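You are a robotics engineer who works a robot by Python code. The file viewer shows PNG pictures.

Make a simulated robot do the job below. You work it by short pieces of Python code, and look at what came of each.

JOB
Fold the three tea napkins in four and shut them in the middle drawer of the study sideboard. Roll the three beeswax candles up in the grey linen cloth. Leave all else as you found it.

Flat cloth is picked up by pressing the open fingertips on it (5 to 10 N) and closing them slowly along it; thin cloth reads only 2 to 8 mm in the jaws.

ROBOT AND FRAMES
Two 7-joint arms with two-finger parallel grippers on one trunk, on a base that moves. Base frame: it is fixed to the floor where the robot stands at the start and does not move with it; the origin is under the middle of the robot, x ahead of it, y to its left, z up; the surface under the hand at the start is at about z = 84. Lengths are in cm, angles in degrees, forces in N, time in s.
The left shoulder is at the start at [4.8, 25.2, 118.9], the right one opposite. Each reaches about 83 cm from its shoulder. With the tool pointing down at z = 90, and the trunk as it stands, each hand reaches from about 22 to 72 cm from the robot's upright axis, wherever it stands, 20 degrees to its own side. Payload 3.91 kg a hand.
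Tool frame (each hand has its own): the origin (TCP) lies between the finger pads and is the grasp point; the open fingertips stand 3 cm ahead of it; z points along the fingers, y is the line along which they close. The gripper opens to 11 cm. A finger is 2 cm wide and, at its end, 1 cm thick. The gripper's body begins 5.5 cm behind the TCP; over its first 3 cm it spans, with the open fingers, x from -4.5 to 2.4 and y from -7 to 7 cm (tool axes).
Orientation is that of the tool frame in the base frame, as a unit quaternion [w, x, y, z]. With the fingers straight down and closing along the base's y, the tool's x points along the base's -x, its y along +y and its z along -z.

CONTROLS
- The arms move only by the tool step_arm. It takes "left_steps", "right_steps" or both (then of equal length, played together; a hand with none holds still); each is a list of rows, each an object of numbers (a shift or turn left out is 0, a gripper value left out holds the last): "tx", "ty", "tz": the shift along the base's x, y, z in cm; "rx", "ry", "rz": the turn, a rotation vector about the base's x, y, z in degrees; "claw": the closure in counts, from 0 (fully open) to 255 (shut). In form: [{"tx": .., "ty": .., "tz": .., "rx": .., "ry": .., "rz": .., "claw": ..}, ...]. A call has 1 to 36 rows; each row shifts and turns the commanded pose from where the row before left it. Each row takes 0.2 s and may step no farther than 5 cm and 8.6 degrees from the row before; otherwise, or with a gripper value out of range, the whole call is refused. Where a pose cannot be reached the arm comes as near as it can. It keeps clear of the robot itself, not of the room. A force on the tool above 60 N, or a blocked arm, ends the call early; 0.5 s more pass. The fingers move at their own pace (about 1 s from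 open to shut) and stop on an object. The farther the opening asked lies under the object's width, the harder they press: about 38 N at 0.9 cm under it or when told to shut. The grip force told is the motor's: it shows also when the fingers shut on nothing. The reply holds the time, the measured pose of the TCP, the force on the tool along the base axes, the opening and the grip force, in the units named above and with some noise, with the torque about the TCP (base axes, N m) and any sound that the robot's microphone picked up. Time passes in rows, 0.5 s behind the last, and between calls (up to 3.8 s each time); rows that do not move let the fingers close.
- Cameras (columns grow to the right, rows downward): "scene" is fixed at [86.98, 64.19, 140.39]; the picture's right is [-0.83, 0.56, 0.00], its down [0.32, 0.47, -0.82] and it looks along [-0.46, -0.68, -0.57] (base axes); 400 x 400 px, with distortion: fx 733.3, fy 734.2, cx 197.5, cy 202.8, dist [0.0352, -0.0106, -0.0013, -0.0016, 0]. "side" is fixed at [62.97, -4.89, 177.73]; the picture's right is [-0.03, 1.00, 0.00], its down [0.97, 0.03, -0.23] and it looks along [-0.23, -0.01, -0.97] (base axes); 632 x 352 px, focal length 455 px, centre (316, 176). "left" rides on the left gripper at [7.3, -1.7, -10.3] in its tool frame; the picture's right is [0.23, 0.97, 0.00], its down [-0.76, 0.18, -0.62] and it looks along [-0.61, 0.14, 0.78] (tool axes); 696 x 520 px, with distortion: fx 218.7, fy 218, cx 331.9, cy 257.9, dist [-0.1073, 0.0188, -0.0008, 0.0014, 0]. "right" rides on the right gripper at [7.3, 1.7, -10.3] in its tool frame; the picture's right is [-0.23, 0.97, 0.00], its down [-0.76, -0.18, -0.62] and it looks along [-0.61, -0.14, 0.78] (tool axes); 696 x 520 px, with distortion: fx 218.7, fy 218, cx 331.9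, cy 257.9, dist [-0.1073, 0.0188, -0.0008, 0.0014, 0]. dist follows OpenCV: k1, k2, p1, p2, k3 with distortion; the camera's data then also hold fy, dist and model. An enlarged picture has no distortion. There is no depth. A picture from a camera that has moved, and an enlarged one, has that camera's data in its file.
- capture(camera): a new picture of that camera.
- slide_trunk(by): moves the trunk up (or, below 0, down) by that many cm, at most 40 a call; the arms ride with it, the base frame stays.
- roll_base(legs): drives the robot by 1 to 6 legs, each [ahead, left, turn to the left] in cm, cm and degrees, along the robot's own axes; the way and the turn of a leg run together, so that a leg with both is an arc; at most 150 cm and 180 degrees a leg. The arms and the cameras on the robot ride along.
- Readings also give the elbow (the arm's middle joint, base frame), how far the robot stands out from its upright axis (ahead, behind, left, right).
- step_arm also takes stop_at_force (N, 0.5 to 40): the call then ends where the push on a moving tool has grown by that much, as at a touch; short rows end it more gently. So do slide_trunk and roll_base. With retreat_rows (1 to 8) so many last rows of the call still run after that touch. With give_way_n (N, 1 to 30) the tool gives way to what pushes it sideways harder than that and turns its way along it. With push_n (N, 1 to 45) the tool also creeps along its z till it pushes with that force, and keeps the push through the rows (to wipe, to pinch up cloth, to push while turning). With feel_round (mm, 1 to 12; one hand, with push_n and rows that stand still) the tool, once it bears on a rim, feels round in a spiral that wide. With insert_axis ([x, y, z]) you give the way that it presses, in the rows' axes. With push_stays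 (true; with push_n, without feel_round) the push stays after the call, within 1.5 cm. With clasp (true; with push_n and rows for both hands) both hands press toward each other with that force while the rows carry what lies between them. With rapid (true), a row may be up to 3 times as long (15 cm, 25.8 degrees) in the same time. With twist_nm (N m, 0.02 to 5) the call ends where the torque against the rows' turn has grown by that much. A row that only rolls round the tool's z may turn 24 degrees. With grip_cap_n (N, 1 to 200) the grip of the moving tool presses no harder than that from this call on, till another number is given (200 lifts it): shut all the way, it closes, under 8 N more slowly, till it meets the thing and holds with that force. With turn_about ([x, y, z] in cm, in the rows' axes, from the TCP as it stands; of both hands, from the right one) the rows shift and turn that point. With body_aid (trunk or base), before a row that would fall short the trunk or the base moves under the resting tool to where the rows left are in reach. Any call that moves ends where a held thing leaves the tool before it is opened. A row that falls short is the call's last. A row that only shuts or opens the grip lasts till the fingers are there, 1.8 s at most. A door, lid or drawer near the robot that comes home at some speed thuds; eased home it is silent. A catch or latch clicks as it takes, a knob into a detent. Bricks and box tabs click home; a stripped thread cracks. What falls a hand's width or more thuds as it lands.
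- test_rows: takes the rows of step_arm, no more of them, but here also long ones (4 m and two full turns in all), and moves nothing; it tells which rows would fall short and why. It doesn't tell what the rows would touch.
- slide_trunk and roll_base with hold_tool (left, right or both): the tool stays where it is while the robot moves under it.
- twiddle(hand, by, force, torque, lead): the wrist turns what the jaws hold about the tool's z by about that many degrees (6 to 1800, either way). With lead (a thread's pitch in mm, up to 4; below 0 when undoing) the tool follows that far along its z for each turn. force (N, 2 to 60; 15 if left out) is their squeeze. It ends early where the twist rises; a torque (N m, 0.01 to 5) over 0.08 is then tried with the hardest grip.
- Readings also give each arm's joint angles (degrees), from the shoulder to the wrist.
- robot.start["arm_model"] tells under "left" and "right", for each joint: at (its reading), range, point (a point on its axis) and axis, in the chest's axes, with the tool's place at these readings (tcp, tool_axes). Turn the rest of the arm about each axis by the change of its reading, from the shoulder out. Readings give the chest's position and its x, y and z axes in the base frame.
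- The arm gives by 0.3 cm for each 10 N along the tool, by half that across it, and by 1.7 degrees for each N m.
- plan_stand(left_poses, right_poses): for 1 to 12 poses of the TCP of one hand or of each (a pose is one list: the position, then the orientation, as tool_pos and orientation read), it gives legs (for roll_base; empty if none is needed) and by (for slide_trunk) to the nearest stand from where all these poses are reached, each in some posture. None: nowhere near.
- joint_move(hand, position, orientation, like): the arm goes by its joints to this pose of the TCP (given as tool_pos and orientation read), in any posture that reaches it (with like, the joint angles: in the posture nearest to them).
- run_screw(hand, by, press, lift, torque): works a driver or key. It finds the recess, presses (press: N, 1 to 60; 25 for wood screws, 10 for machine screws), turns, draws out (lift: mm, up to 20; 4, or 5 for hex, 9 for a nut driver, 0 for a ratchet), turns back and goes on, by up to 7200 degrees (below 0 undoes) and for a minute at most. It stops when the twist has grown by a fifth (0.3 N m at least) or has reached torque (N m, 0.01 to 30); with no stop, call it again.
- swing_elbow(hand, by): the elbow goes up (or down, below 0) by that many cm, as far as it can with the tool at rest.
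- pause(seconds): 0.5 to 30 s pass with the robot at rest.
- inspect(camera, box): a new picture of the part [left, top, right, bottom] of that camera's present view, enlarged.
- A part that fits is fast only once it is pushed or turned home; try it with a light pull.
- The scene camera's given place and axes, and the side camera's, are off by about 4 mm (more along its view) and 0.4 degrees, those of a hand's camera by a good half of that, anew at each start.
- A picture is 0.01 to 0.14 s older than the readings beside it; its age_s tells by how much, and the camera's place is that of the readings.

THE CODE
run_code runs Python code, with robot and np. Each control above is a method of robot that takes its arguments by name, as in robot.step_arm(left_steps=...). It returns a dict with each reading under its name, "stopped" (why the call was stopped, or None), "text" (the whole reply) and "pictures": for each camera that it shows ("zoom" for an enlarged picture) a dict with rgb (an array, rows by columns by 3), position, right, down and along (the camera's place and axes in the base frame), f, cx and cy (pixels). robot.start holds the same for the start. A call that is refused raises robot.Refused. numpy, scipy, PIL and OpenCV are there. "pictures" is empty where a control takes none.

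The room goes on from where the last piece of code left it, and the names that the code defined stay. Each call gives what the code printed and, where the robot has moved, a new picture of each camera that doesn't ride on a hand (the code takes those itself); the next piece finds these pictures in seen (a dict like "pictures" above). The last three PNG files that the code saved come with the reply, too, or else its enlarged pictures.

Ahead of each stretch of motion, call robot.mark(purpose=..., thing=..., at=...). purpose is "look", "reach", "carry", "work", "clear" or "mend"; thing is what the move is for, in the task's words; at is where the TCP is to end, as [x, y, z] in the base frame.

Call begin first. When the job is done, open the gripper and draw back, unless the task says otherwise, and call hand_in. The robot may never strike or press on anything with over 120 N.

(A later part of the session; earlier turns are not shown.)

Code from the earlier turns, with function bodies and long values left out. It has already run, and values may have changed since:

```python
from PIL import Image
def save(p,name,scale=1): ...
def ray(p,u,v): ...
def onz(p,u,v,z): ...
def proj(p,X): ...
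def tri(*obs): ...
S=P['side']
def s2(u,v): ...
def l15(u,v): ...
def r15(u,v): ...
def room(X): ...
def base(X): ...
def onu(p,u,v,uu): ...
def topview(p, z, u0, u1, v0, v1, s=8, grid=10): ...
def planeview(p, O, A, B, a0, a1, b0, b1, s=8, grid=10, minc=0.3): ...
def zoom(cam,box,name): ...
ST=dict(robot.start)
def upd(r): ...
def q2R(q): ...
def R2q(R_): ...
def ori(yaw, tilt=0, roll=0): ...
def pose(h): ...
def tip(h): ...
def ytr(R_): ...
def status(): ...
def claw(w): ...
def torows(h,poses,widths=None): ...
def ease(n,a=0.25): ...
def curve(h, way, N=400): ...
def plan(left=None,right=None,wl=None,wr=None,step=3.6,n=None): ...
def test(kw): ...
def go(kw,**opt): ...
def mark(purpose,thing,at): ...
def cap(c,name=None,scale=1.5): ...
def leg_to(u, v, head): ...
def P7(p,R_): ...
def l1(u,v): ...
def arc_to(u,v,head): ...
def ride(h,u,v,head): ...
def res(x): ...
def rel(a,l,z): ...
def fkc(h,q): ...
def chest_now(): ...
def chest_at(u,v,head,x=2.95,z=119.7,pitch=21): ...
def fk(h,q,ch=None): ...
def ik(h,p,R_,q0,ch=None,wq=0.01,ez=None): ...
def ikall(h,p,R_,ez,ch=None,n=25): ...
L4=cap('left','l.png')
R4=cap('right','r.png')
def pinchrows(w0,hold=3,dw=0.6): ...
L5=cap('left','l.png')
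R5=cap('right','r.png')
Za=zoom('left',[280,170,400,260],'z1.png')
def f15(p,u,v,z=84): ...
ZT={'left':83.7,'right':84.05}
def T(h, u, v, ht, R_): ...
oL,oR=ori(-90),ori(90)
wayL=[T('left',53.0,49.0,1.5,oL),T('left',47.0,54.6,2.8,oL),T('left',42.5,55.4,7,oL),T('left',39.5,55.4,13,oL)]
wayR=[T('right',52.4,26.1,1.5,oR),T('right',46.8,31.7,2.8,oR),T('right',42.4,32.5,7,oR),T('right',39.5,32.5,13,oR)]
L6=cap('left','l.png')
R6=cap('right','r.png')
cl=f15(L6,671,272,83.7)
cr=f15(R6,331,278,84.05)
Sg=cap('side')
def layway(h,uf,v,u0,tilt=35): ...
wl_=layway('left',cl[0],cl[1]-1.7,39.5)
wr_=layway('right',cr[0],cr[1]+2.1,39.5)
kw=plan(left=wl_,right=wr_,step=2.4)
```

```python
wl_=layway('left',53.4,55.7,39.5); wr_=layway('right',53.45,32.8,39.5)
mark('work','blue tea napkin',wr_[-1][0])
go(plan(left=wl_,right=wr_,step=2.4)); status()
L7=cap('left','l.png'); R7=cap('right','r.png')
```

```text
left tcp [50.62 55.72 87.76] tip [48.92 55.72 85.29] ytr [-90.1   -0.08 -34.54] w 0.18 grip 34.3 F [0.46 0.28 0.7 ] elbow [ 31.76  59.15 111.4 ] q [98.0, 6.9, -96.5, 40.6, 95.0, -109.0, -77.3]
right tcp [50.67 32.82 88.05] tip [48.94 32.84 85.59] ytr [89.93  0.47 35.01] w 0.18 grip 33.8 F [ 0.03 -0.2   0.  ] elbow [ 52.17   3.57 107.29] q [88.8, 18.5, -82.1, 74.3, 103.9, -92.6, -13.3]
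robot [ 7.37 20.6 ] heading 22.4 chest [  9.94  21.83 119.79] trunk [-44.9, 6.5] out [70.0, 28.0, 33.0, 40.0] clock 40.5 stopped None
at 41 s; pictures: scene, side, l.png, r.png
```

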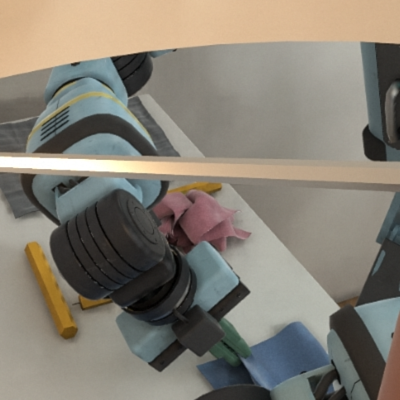

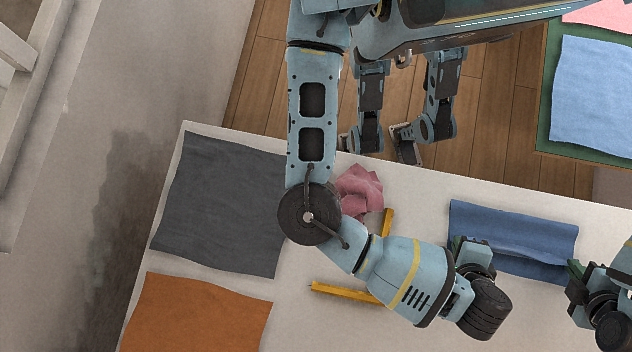

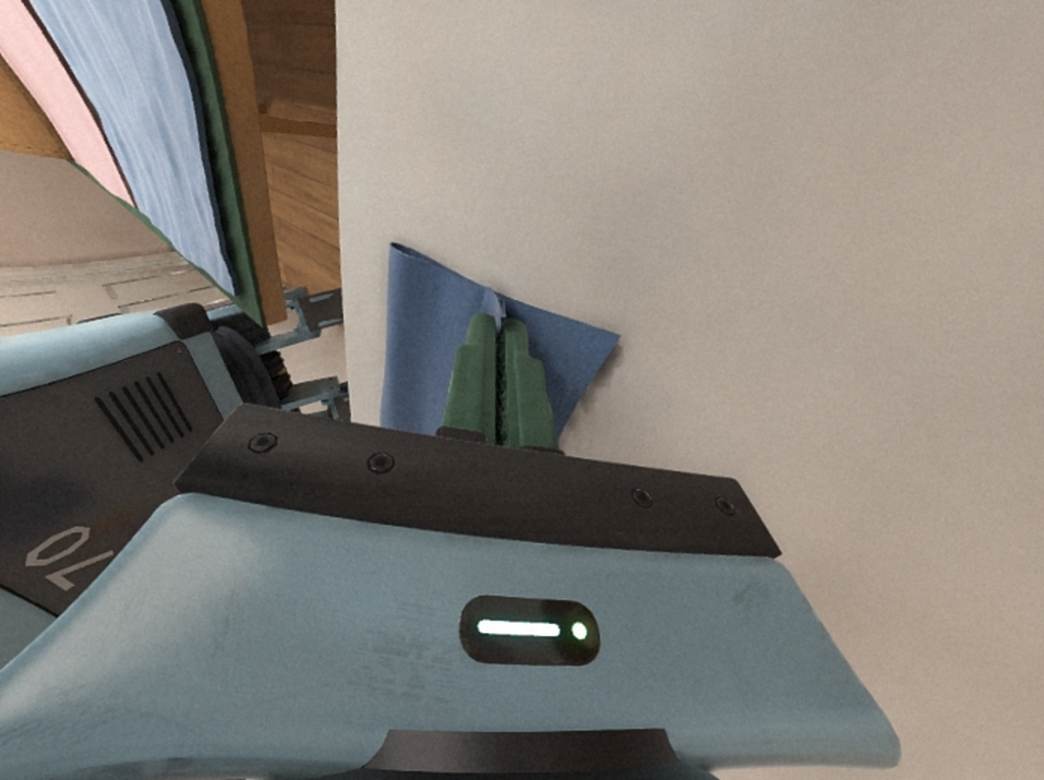

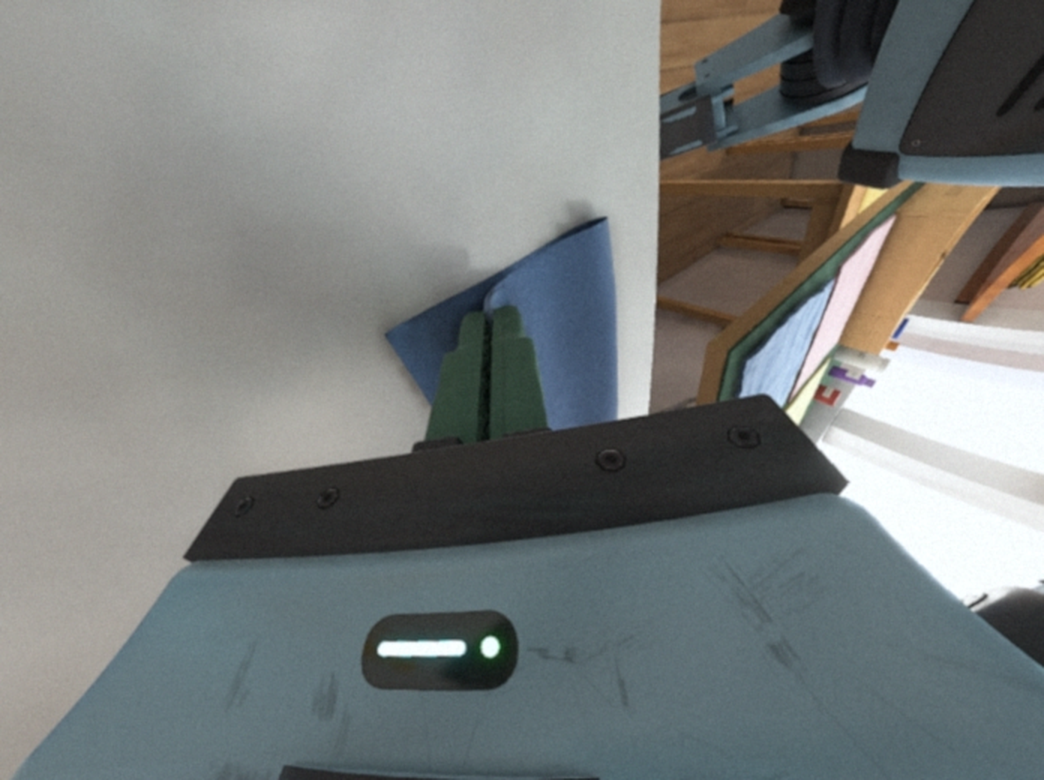

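```python
Za=zoom('side',[430,180,600,300],'z0.png')
rows=[dict(claw=claw(1.6)),dict(claw=claw(2.6))]
pl,Rl=pose('left'); pr,Rr=pose('right')
wl_=[(pl+np.array([2.2,0,1.6]),Rl),(pl+np.array([3.2,0.5,6.5]),ori(-90,0,-15))]
wr_=[(pr+np.array([2.2,0,1.6]),Rr),(pr+np.array([3.2,-0.5,6.5]),ori(90,0,15))]
kw=plan(left=wl_,right=wr_,step=2.4)
kw={k:[dict(r_) for r_ in rows]+v for k,v in kw.items()}
mark('clear','blue tea napkin',wr_[-1][0])
go(kw); status()
L8=cap('left','l.png'); R8=cap('right','r.png'); Zb=zoom('side',[430,180,600,300],'z1.png')
```

```text
left tcp [53.82 56.21 94.25] tip [53.03 56.21 91.36] ytr [-89.86   0.02 -15.33] w 2.59 grip 0.1 F [0.49 0.09 0.5 ] elbow [ 29.46  64.81 116.2 ] q [105.8, 17.6, -93.4, 61.4, 93.9, -97.6, -68.0]
right tcp [53.81 32.3  94.56] tip [53.04 32.28 91.66] ytr [90.01 -0.25 14.9 ] w 2.59 grip 0.1 F [-0.02  0.1  -0.2 ] elbow [ 53.91   1.83 113.  ] q [99.1, 22.5, -84.1, 87.4, 94.1, -91.9, -3.0]
robot [ 7.37 20.6 ] heading 22.4 chest [  9.9   21.82 119.84] trunk [-44.9, 6.5] out [67.0, 28.0, 39.0, 42.0] clock 43.4 stopped None
at 43 s; pictures: scene, side, l.png, r.png, z1.png
```

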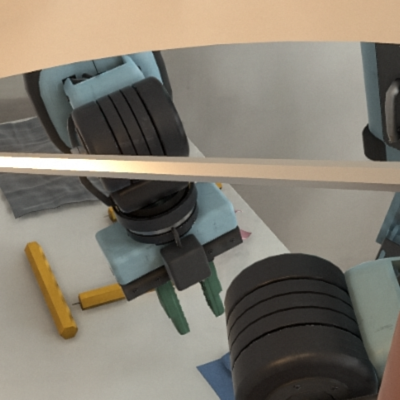

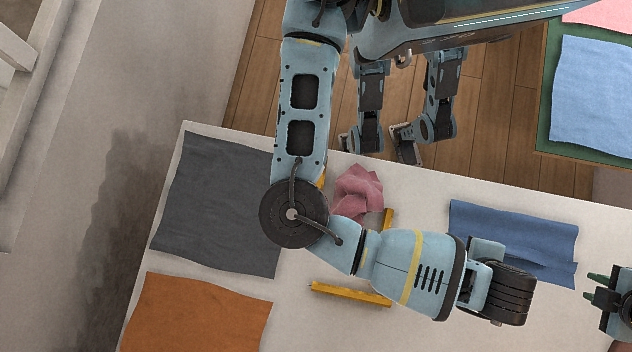

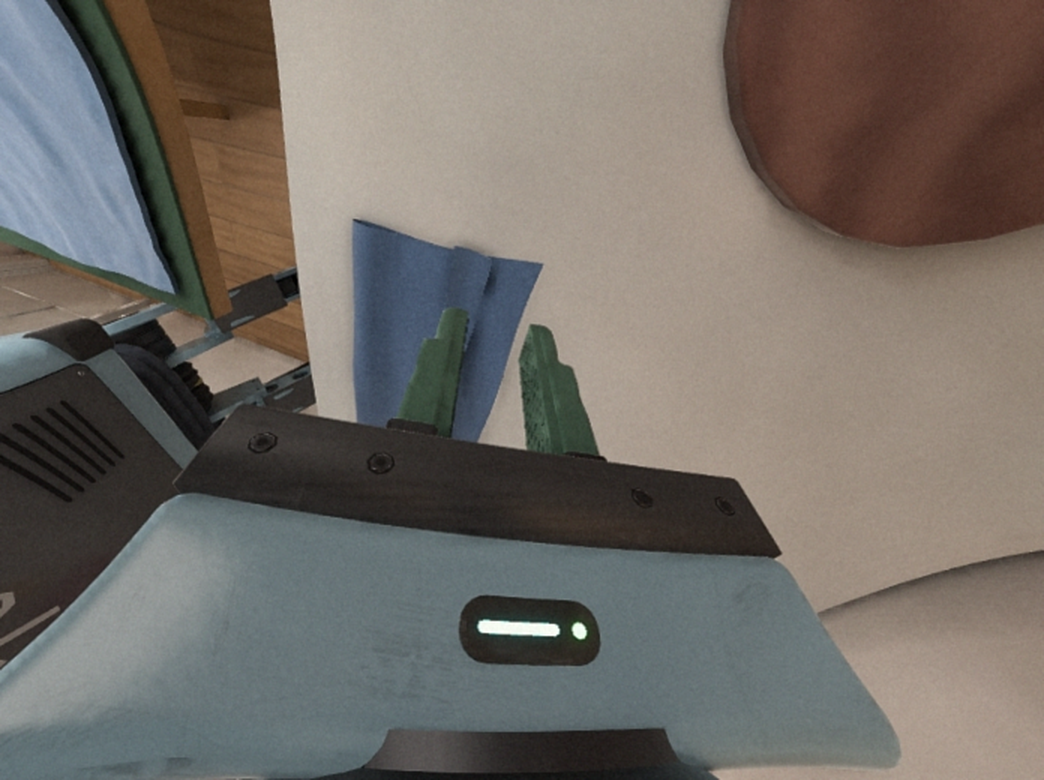

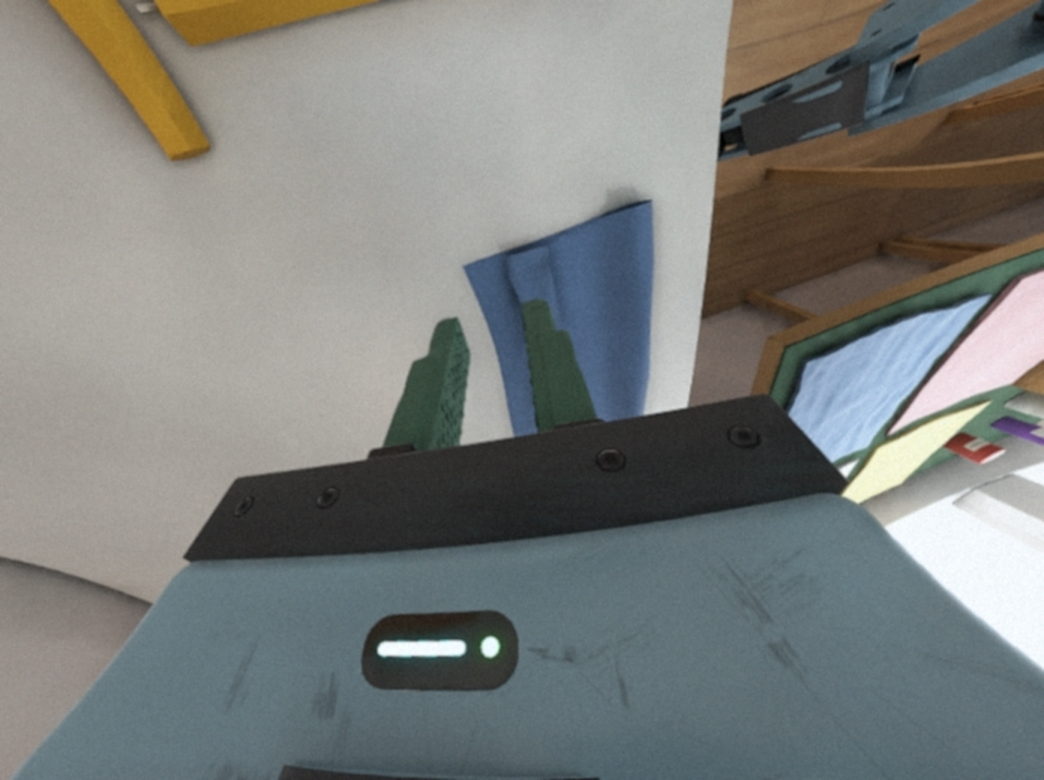

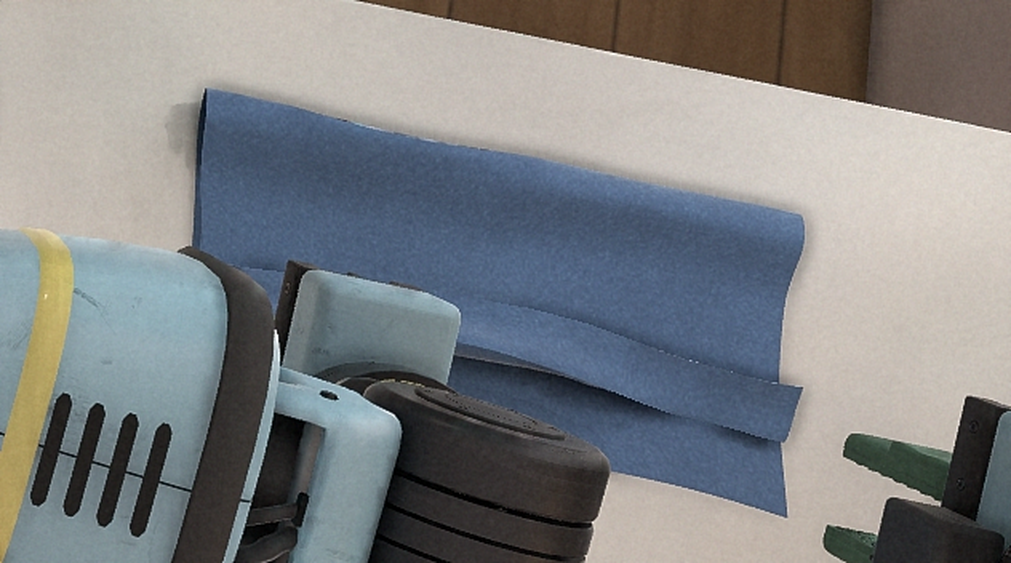

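```python
Za=zoom('left',[220,130,380,250],'z1.png'); Zb=zoom('right',[295,120,455,240],'z2.png')
Sg=cap('side')
a=topview(L8,83.9,36,58,44,62,24,2); b=topview(R8,84.2,36,58,27,45,24,2)
c=topview(Sg,84.2,36,58,27,62,24,2)
Image.fromarray(np.vstack([np.hstack([a,b]),np.pad(c,((0,0),(0,a.shape[1]*2-c.shape[1]),(0,0)))])).save('t1.png')
```

```text
at 43 s; pictures: z1.png, z2.png, t1.png
```

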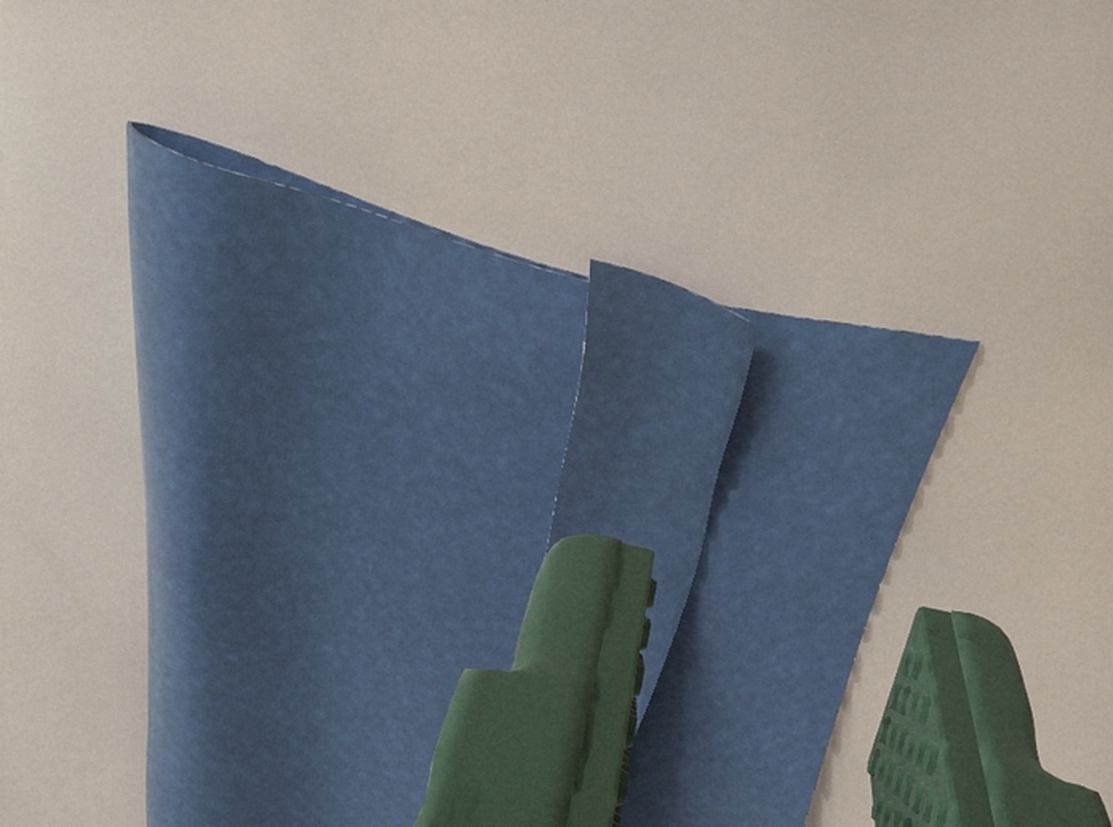

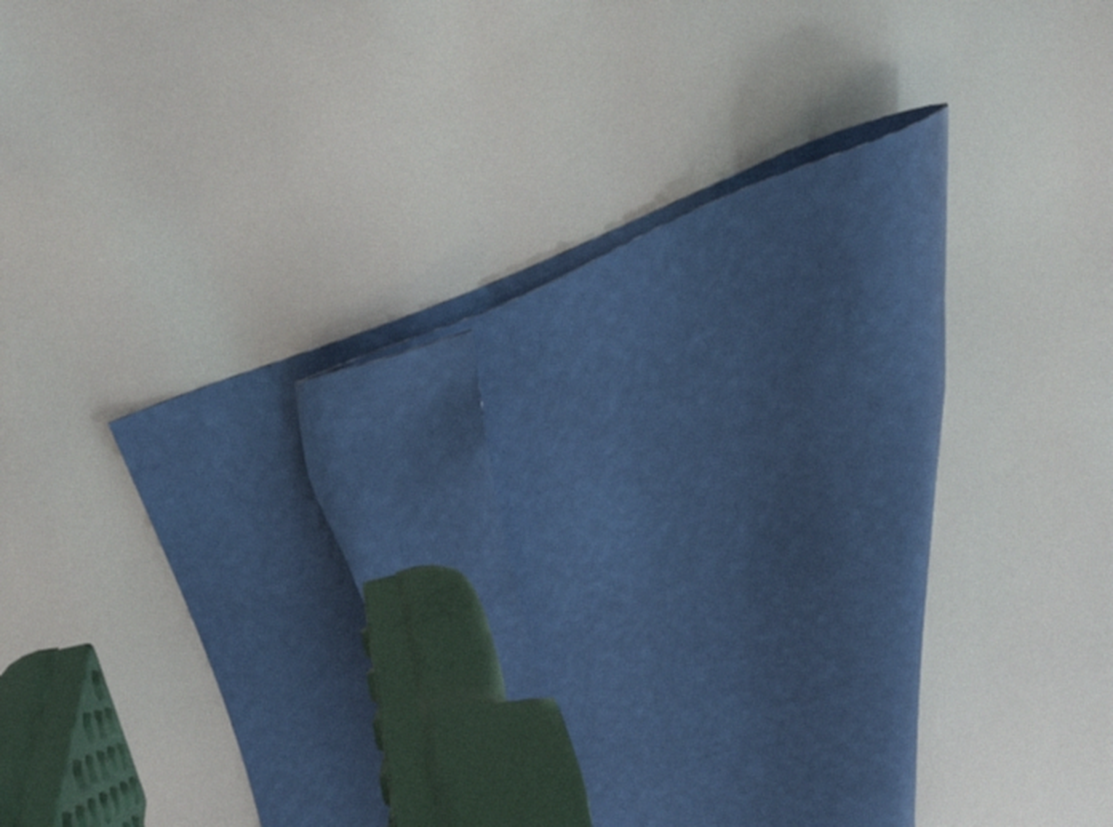

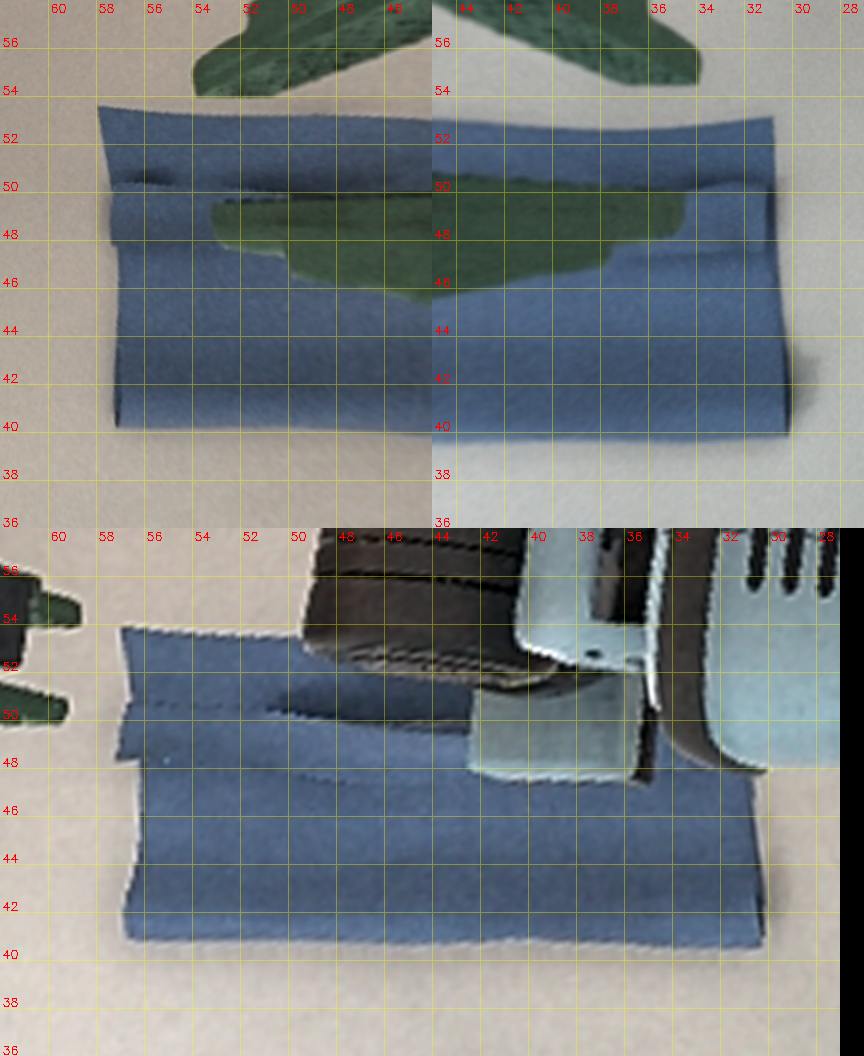

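```python
def settle(targets,tol=0.07):
    kw={}
    for h,(p,R_) in targets.items(): kw[h+'_steps']=torows(h,[(p,R_)])
    if max(np.linalg.norm(targets[h][0]-pose(h)[0]) for h in targets)>tol: go(kw)
wl_=[T('left',49.3,55.8,2.0,oL),T('left',49.0,55.8,0.42,oL)]; wr_=[T('right',49.3,32.6,2.0,oR),T('right',48.9,32.6,0.42,oR)]
mark('mend','blue tea napkin',wr_[-1][0])
go(plan(left=wl_,right=wr_,wl=4.5,wr=4.5,step=2.0)); status()
Za=zoom('left',[240,150,420,285],'z1.png')
go(plan(left=[T('left',52.3,55.8,0.42,oL)],right=[T('right',52.2,32.6,0.42,oR)],n=6)); status()
Zb=zoom('left',[240,150,420,285],'z2.png'); Zc=zoom('right',[245,150,425,285],'z3.png')
```

```text
left tcp [49.02 55.82 87.09] tip [49.02 55.81 84.09] ytr [-90.26   0.16   0.01] w 4.48 grip 0.0 F [ 0.45 -0.23  0.1 ] elbow [ 23.06  71.12 112.92] q [99.3, 32.6, -95.7, 89.4, 80.5, -78.0, -54.3]
right tcp [48.93 32.58 87.43] tip [48.94 32.58 84.43] ytr [89.81  0.1  -0.23] w 4.48 grip 0.1 F [0.18 0.13 0.2 ] elbow [ 53.31   2.32 110.51] q [95.7, 21.4, -93.8, 101.6, 74.0, -83.9, 14.1]
robot [ 7.37 20.6 ] heading 22.4 chest [  9.94  21.84 119.8 ] trunk [-44.9, 6.5] out [58.0, 28.0, 48.0, 40.0] clock 45.1 stopped None
left tcp [52.3  55.76 87.19] tip [52.31 55.78 84.19] ytr [-89.78  -0.34   0.13] w 4.48 grip 0.1 F [ 0.23 -0.16 -0.1 ] elbow [ 25.25  69.05 112.71] q [99.4, 27.5, -94.7, 80.6, 81.2, -78.6, -57.7]
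right tcp [52.26 32.62 87.49] tip [52.24 32.63 84.49] ytr [89.81  0.21  0.43] w 4.48 grip 0.0 F [-0.03  0.2   0.2 ] elbow [ 53.45   2.06 110.71] q [95.9, 21.9, -92.5, 95.9, 75.7, -83.2, 7.6]
robot [ 7.37 20.6 ] heading 22.4 chest [  9.94  21.84 119.8 ] trunk [-44.9, 6.5] out [61.0, 28.0, 45.0, 41.0] clock 46.6 stopped None
at 47 s; pictures: scene, side, z1.png, z2.png, z3.png
```

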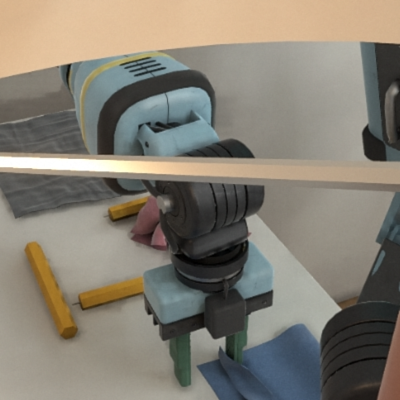

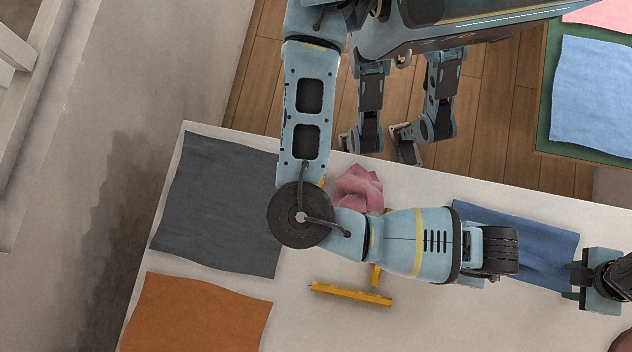

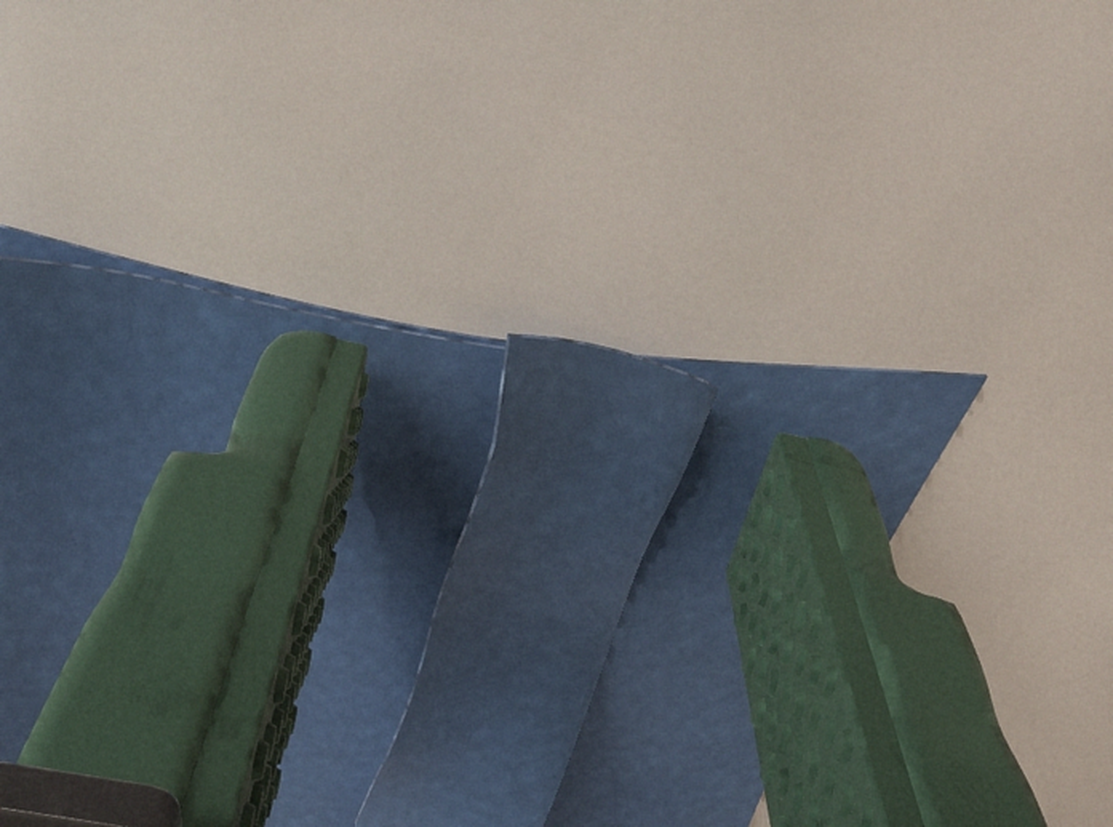

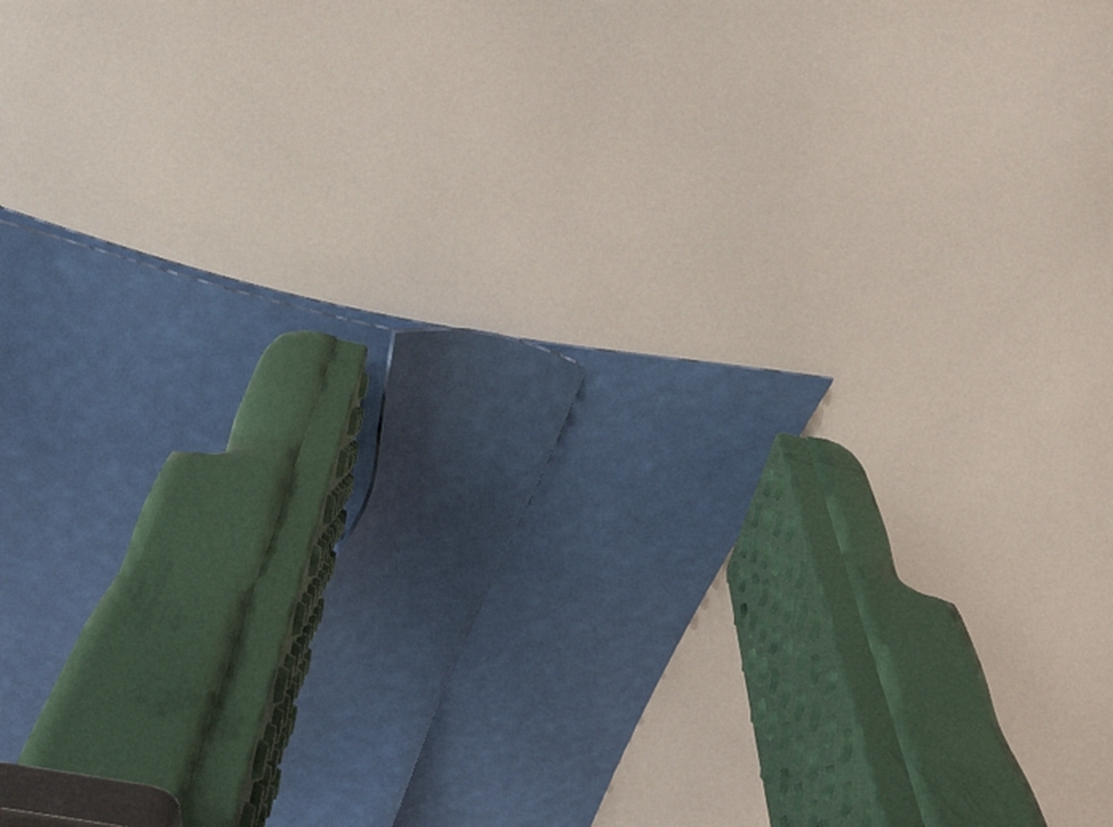

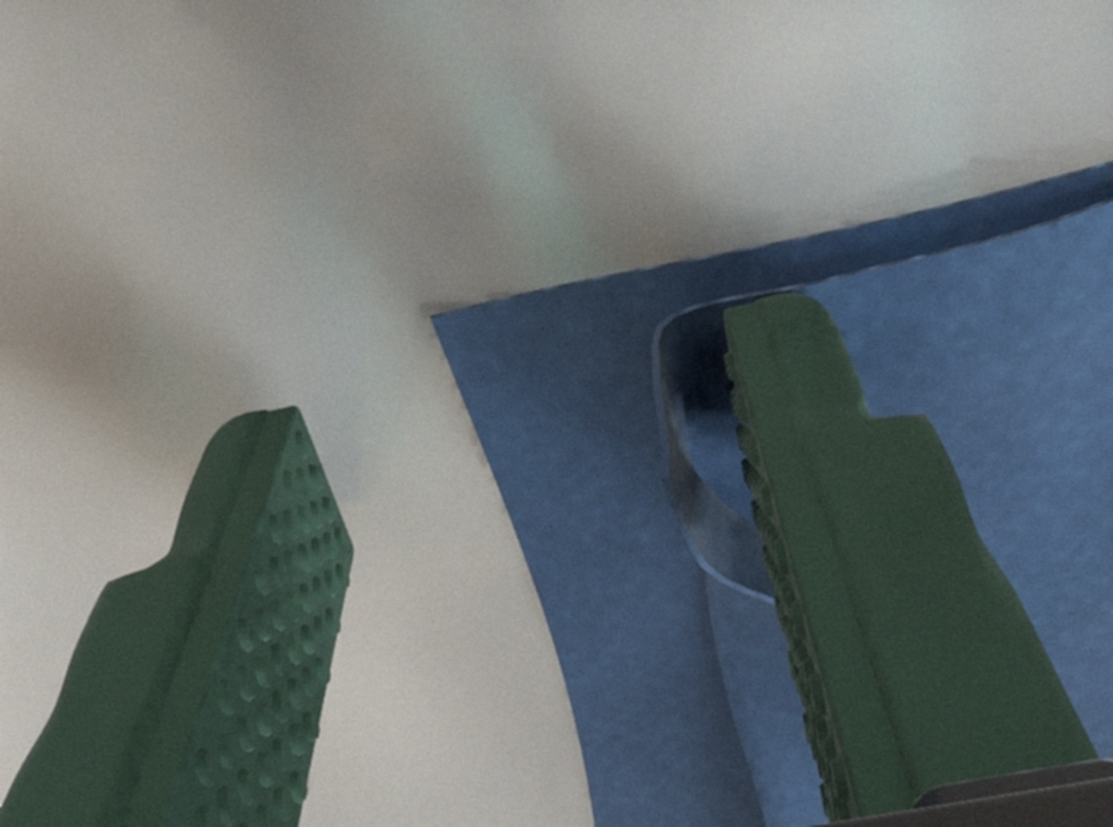

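```python
go(plan(left=[T('left',54.9,55.8,0.58,oL)],right=[T('right',54.9,32.6,0.45,oR)],n=5)); status()
Zb=zoom('left',[240,150,420,285],'z2.png'); Zc=zoom('right',[245,150,425,285],'z3.png')
```

```text
left tcp [54.88 55.77 87.19] tip [54.87 55.77 84.19] ytr [-89.78   0.09  -0.07] w 4.48 grip 0.2 F [-0.24 -0.35  0.2 ] elbow [ 26.9   67.21 112.52] q [99.1, 23.2, -93.7, 72.2, 82.3, -79.0, -62.0]
right tcp [54.87 32.57 87.5 ] tip [54.88 32.57 84.5 ] ytr [90.38  0.01 -0.16] w 4.48 grip 0.0 F [ 0.08  0.12 -0.1 ] elbow [ 53.47   2.04 111.  ] q [96.3, 21.9, -92.1, 91.4, 76.1, -82.9, 2.6]
robot [ 7.37 20.6 ] heading 22.4 chest [  9.93  21.83 119.8 ] trunk [-44.9, 6.5] out [64.0, 28.0, 43.0, 41.0] clock 48.1 stopped None
at 48 s; pictures: scene, side, z2.png, z3.png
```

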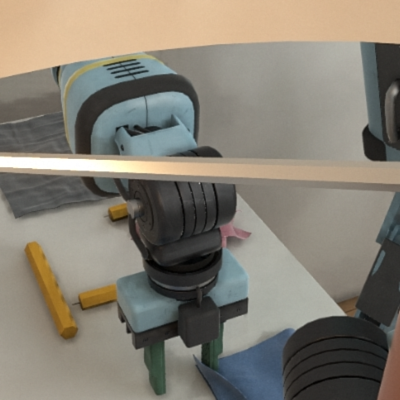

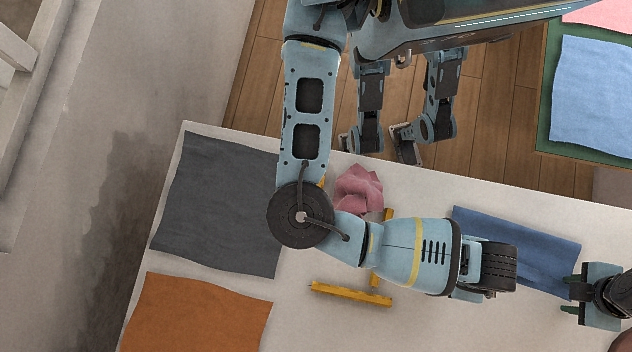

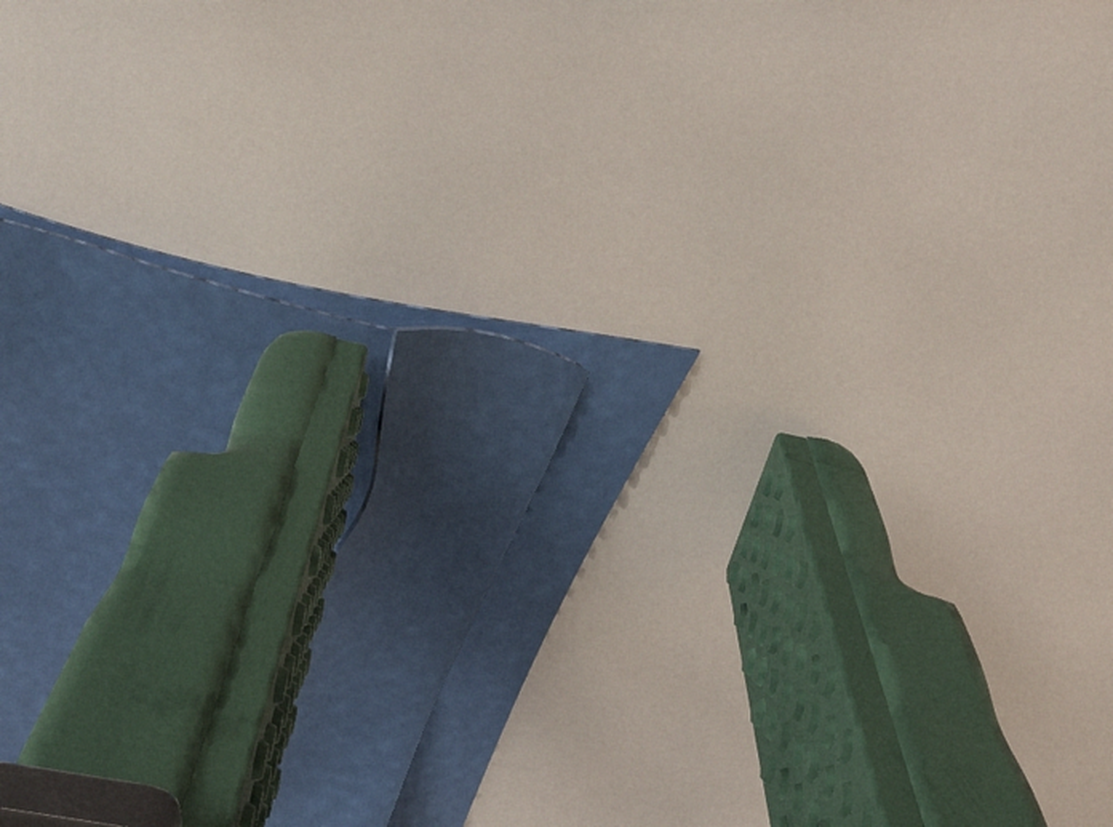

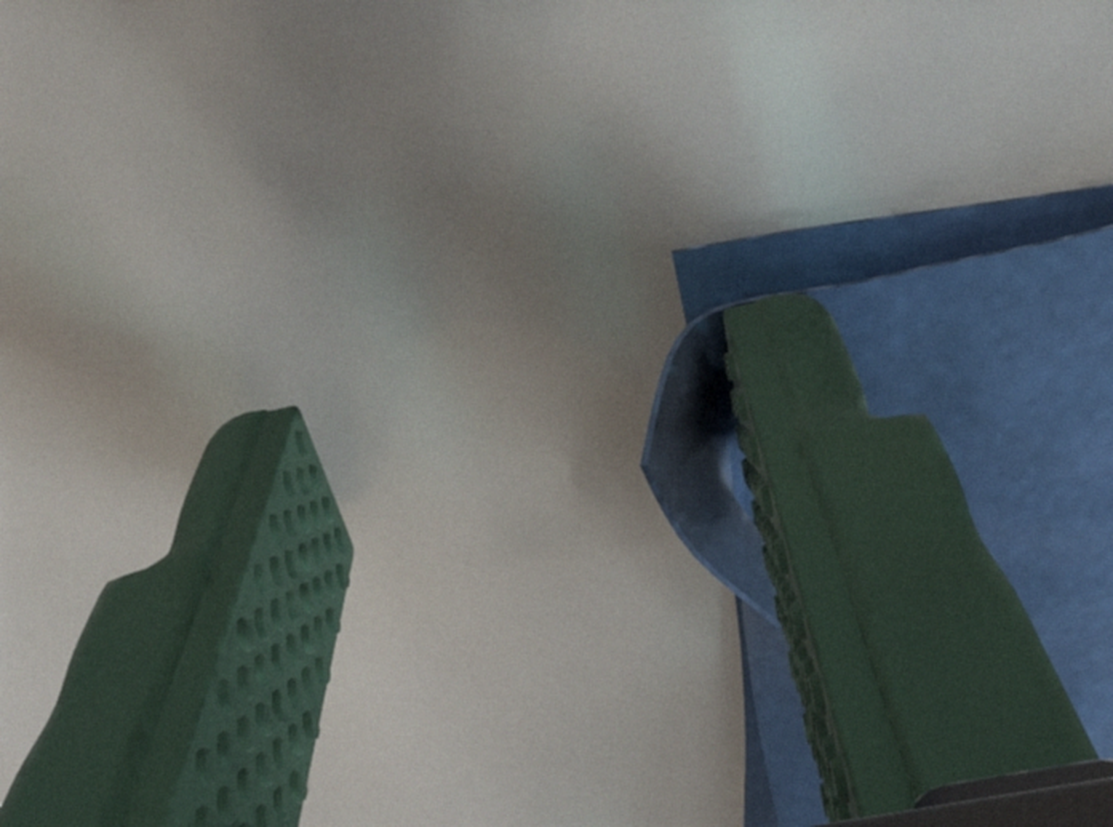

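```python
p,R_=pose('right')
ps=[(p+np.array([-0.4*i,0,0.12*i]),R_) for i in (1,2,3,4)]; ps+=[ps[-1]]*2
mark('mend','blue tea napkin',ps[-1][0])
go(dict(right_steps=torows('right',ps,[3.5,2.5,1.5,0,0,0]))); status()
Zc=zoom('right',[245,150,425,285],'z1.png')
if ST['right_width']>0.03:
    go(plan(right=[T('right',53.0,32.4,4.5,oR)],n=5)); status()
Zb=zoom('left',[240,150,420,330],'z2.png'); Zc=zoom('right',[215,130,455,310],'z3.png')
```

```text
left tcp [54.88 55.76 87.19] tip [54.88 55.76 84.19] ytr [-89.78   0.09  -0.07] w 4.48 grip 0.1 F [ 0.2  -0.57  0.  ] elbow [ 26.9   67.21 112.52] q [99.1, 23.2, -93.7, 72.2, 82.3, -78.9, -62.0]
right tcp [53.29 32.58 87.95] tip [53.28 32.56 84.95] ytr [90.22 -0.41  0.05] w 0.18 grip 38.4 F [0.18 0.13 0.1 ] elbow [ 53.54   2.17 110.99] q [96.3, 21.8, -91.9, 94.3, 76.1, -84.2, 5.6]
robot [ 7.37 20.6 ] heading 22.4 chest [  9.93  21.83 119.8 ] trunk [-44.9, 6.5] out [64.0, 28.0, 43.0, 41.0] clock 49.3 stopped None
left tcp [54.88 55.74 87.19] tip [54.88 55.74 84.19] ytr [-89.78   0.09  -0.07] w 4.48 grip 0.1 F [-0.06 -0.21 -0.3 ] elbow [ 26.89  67.11 112.51] q [98.9, 23.1, -93.7, 72.0, 82.3, -78.8, -62.1]
right tcp [53.   32.4  91.57] tip [53.01 32.4  88.57] ytr [90.22  0.01 -0.16] w 0.18 grip 37.8 F [ 0.2   0.03 -0.1 ] elbow [ 53.94   1.63 112.99] q [99.5, 22.9, -90.6, 97.5, 79.0, -86.4, 7.1]
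robot [ 7.37 20.6 ] heading 22.4 chest [  9.88  21.79 119.89] trunk [-44.9, 6.5] out [64.0, 28.0, 42.0, 41.0] clock 50.7 stopped None
at 51 s; pictures: scene, side, z1.png, z2.png, z3.png
```

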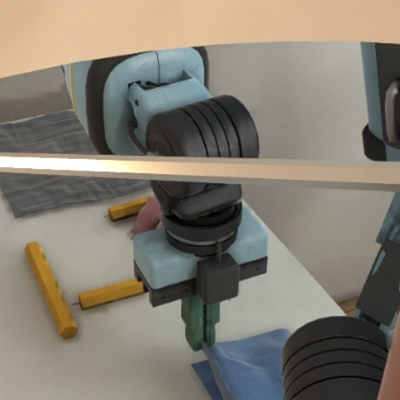

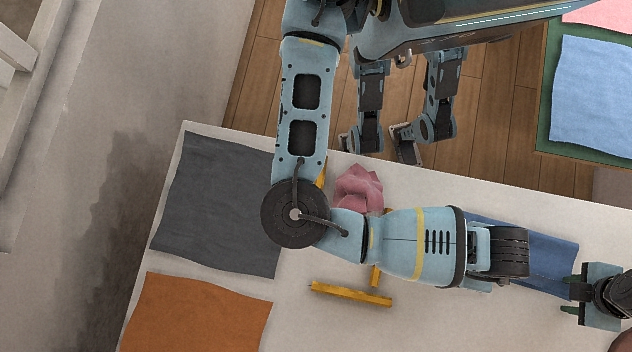

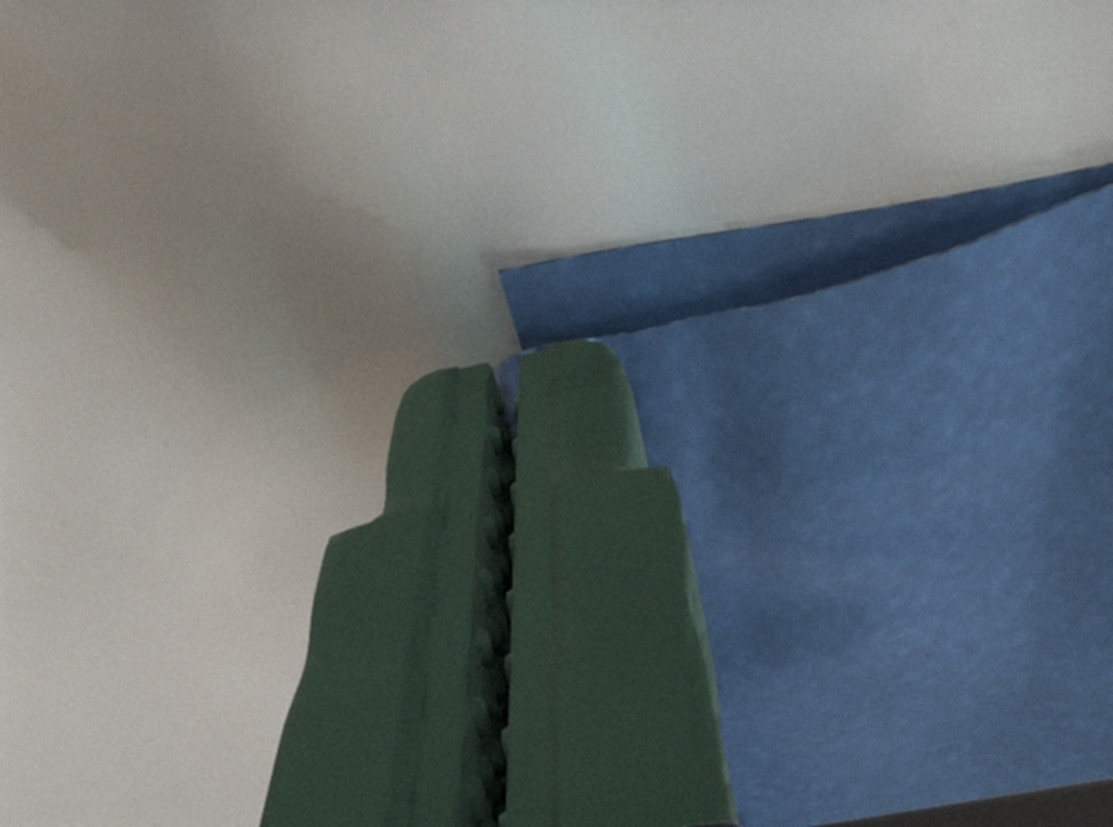

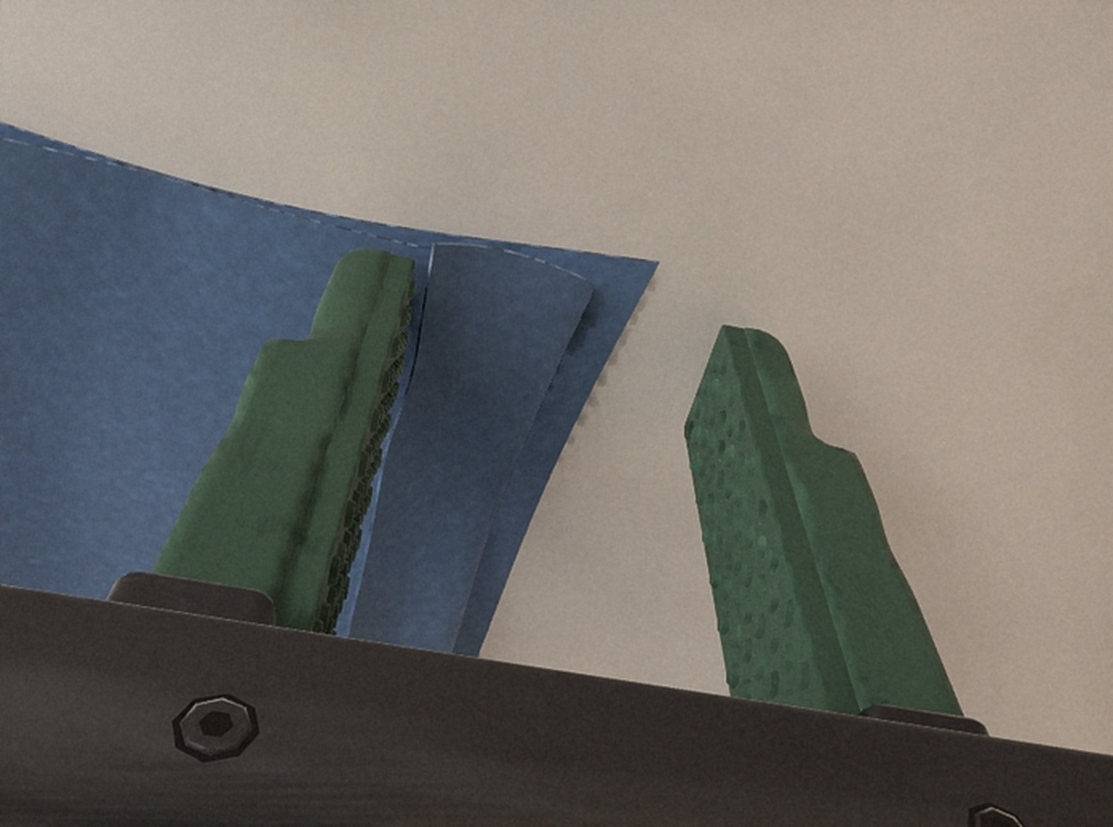

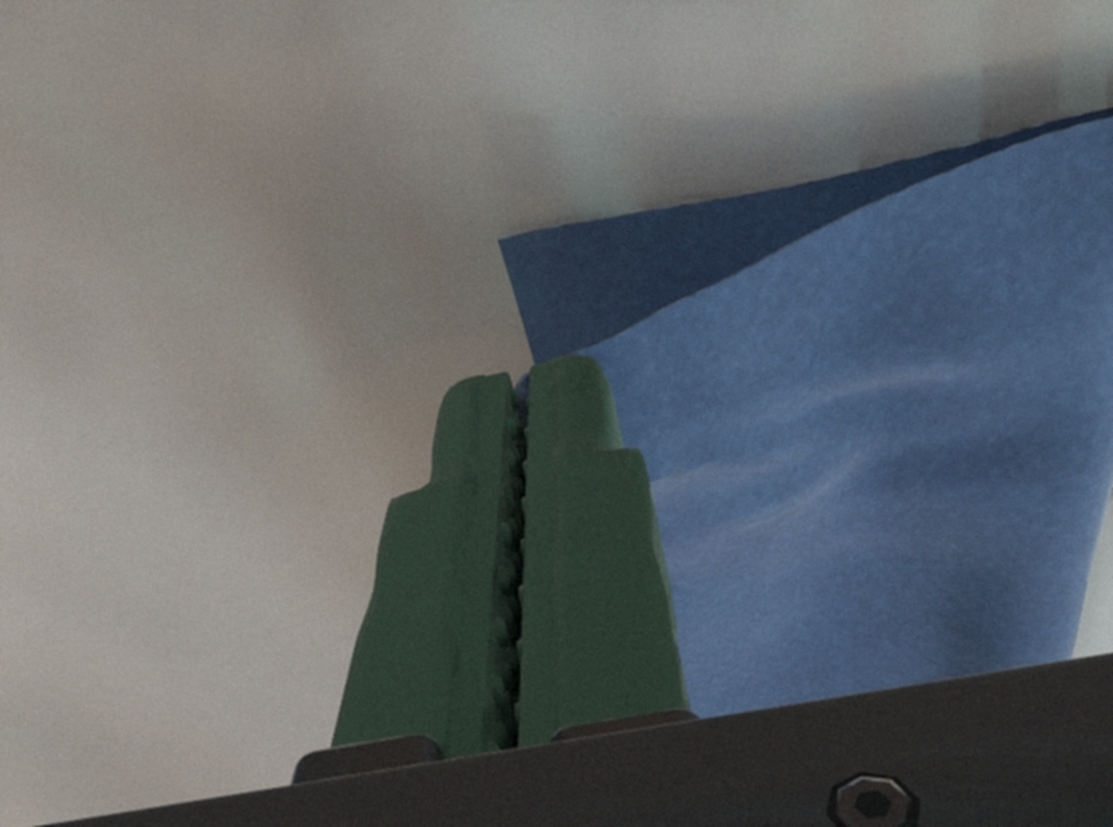

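```python
Za=zoom('scene',[180,300,320,400],'z1.png'); Zb=zoom('side',[480,200,620,320],'z2.png')
```

```text
at 51 s; pictures: z1.png, z2.png
```

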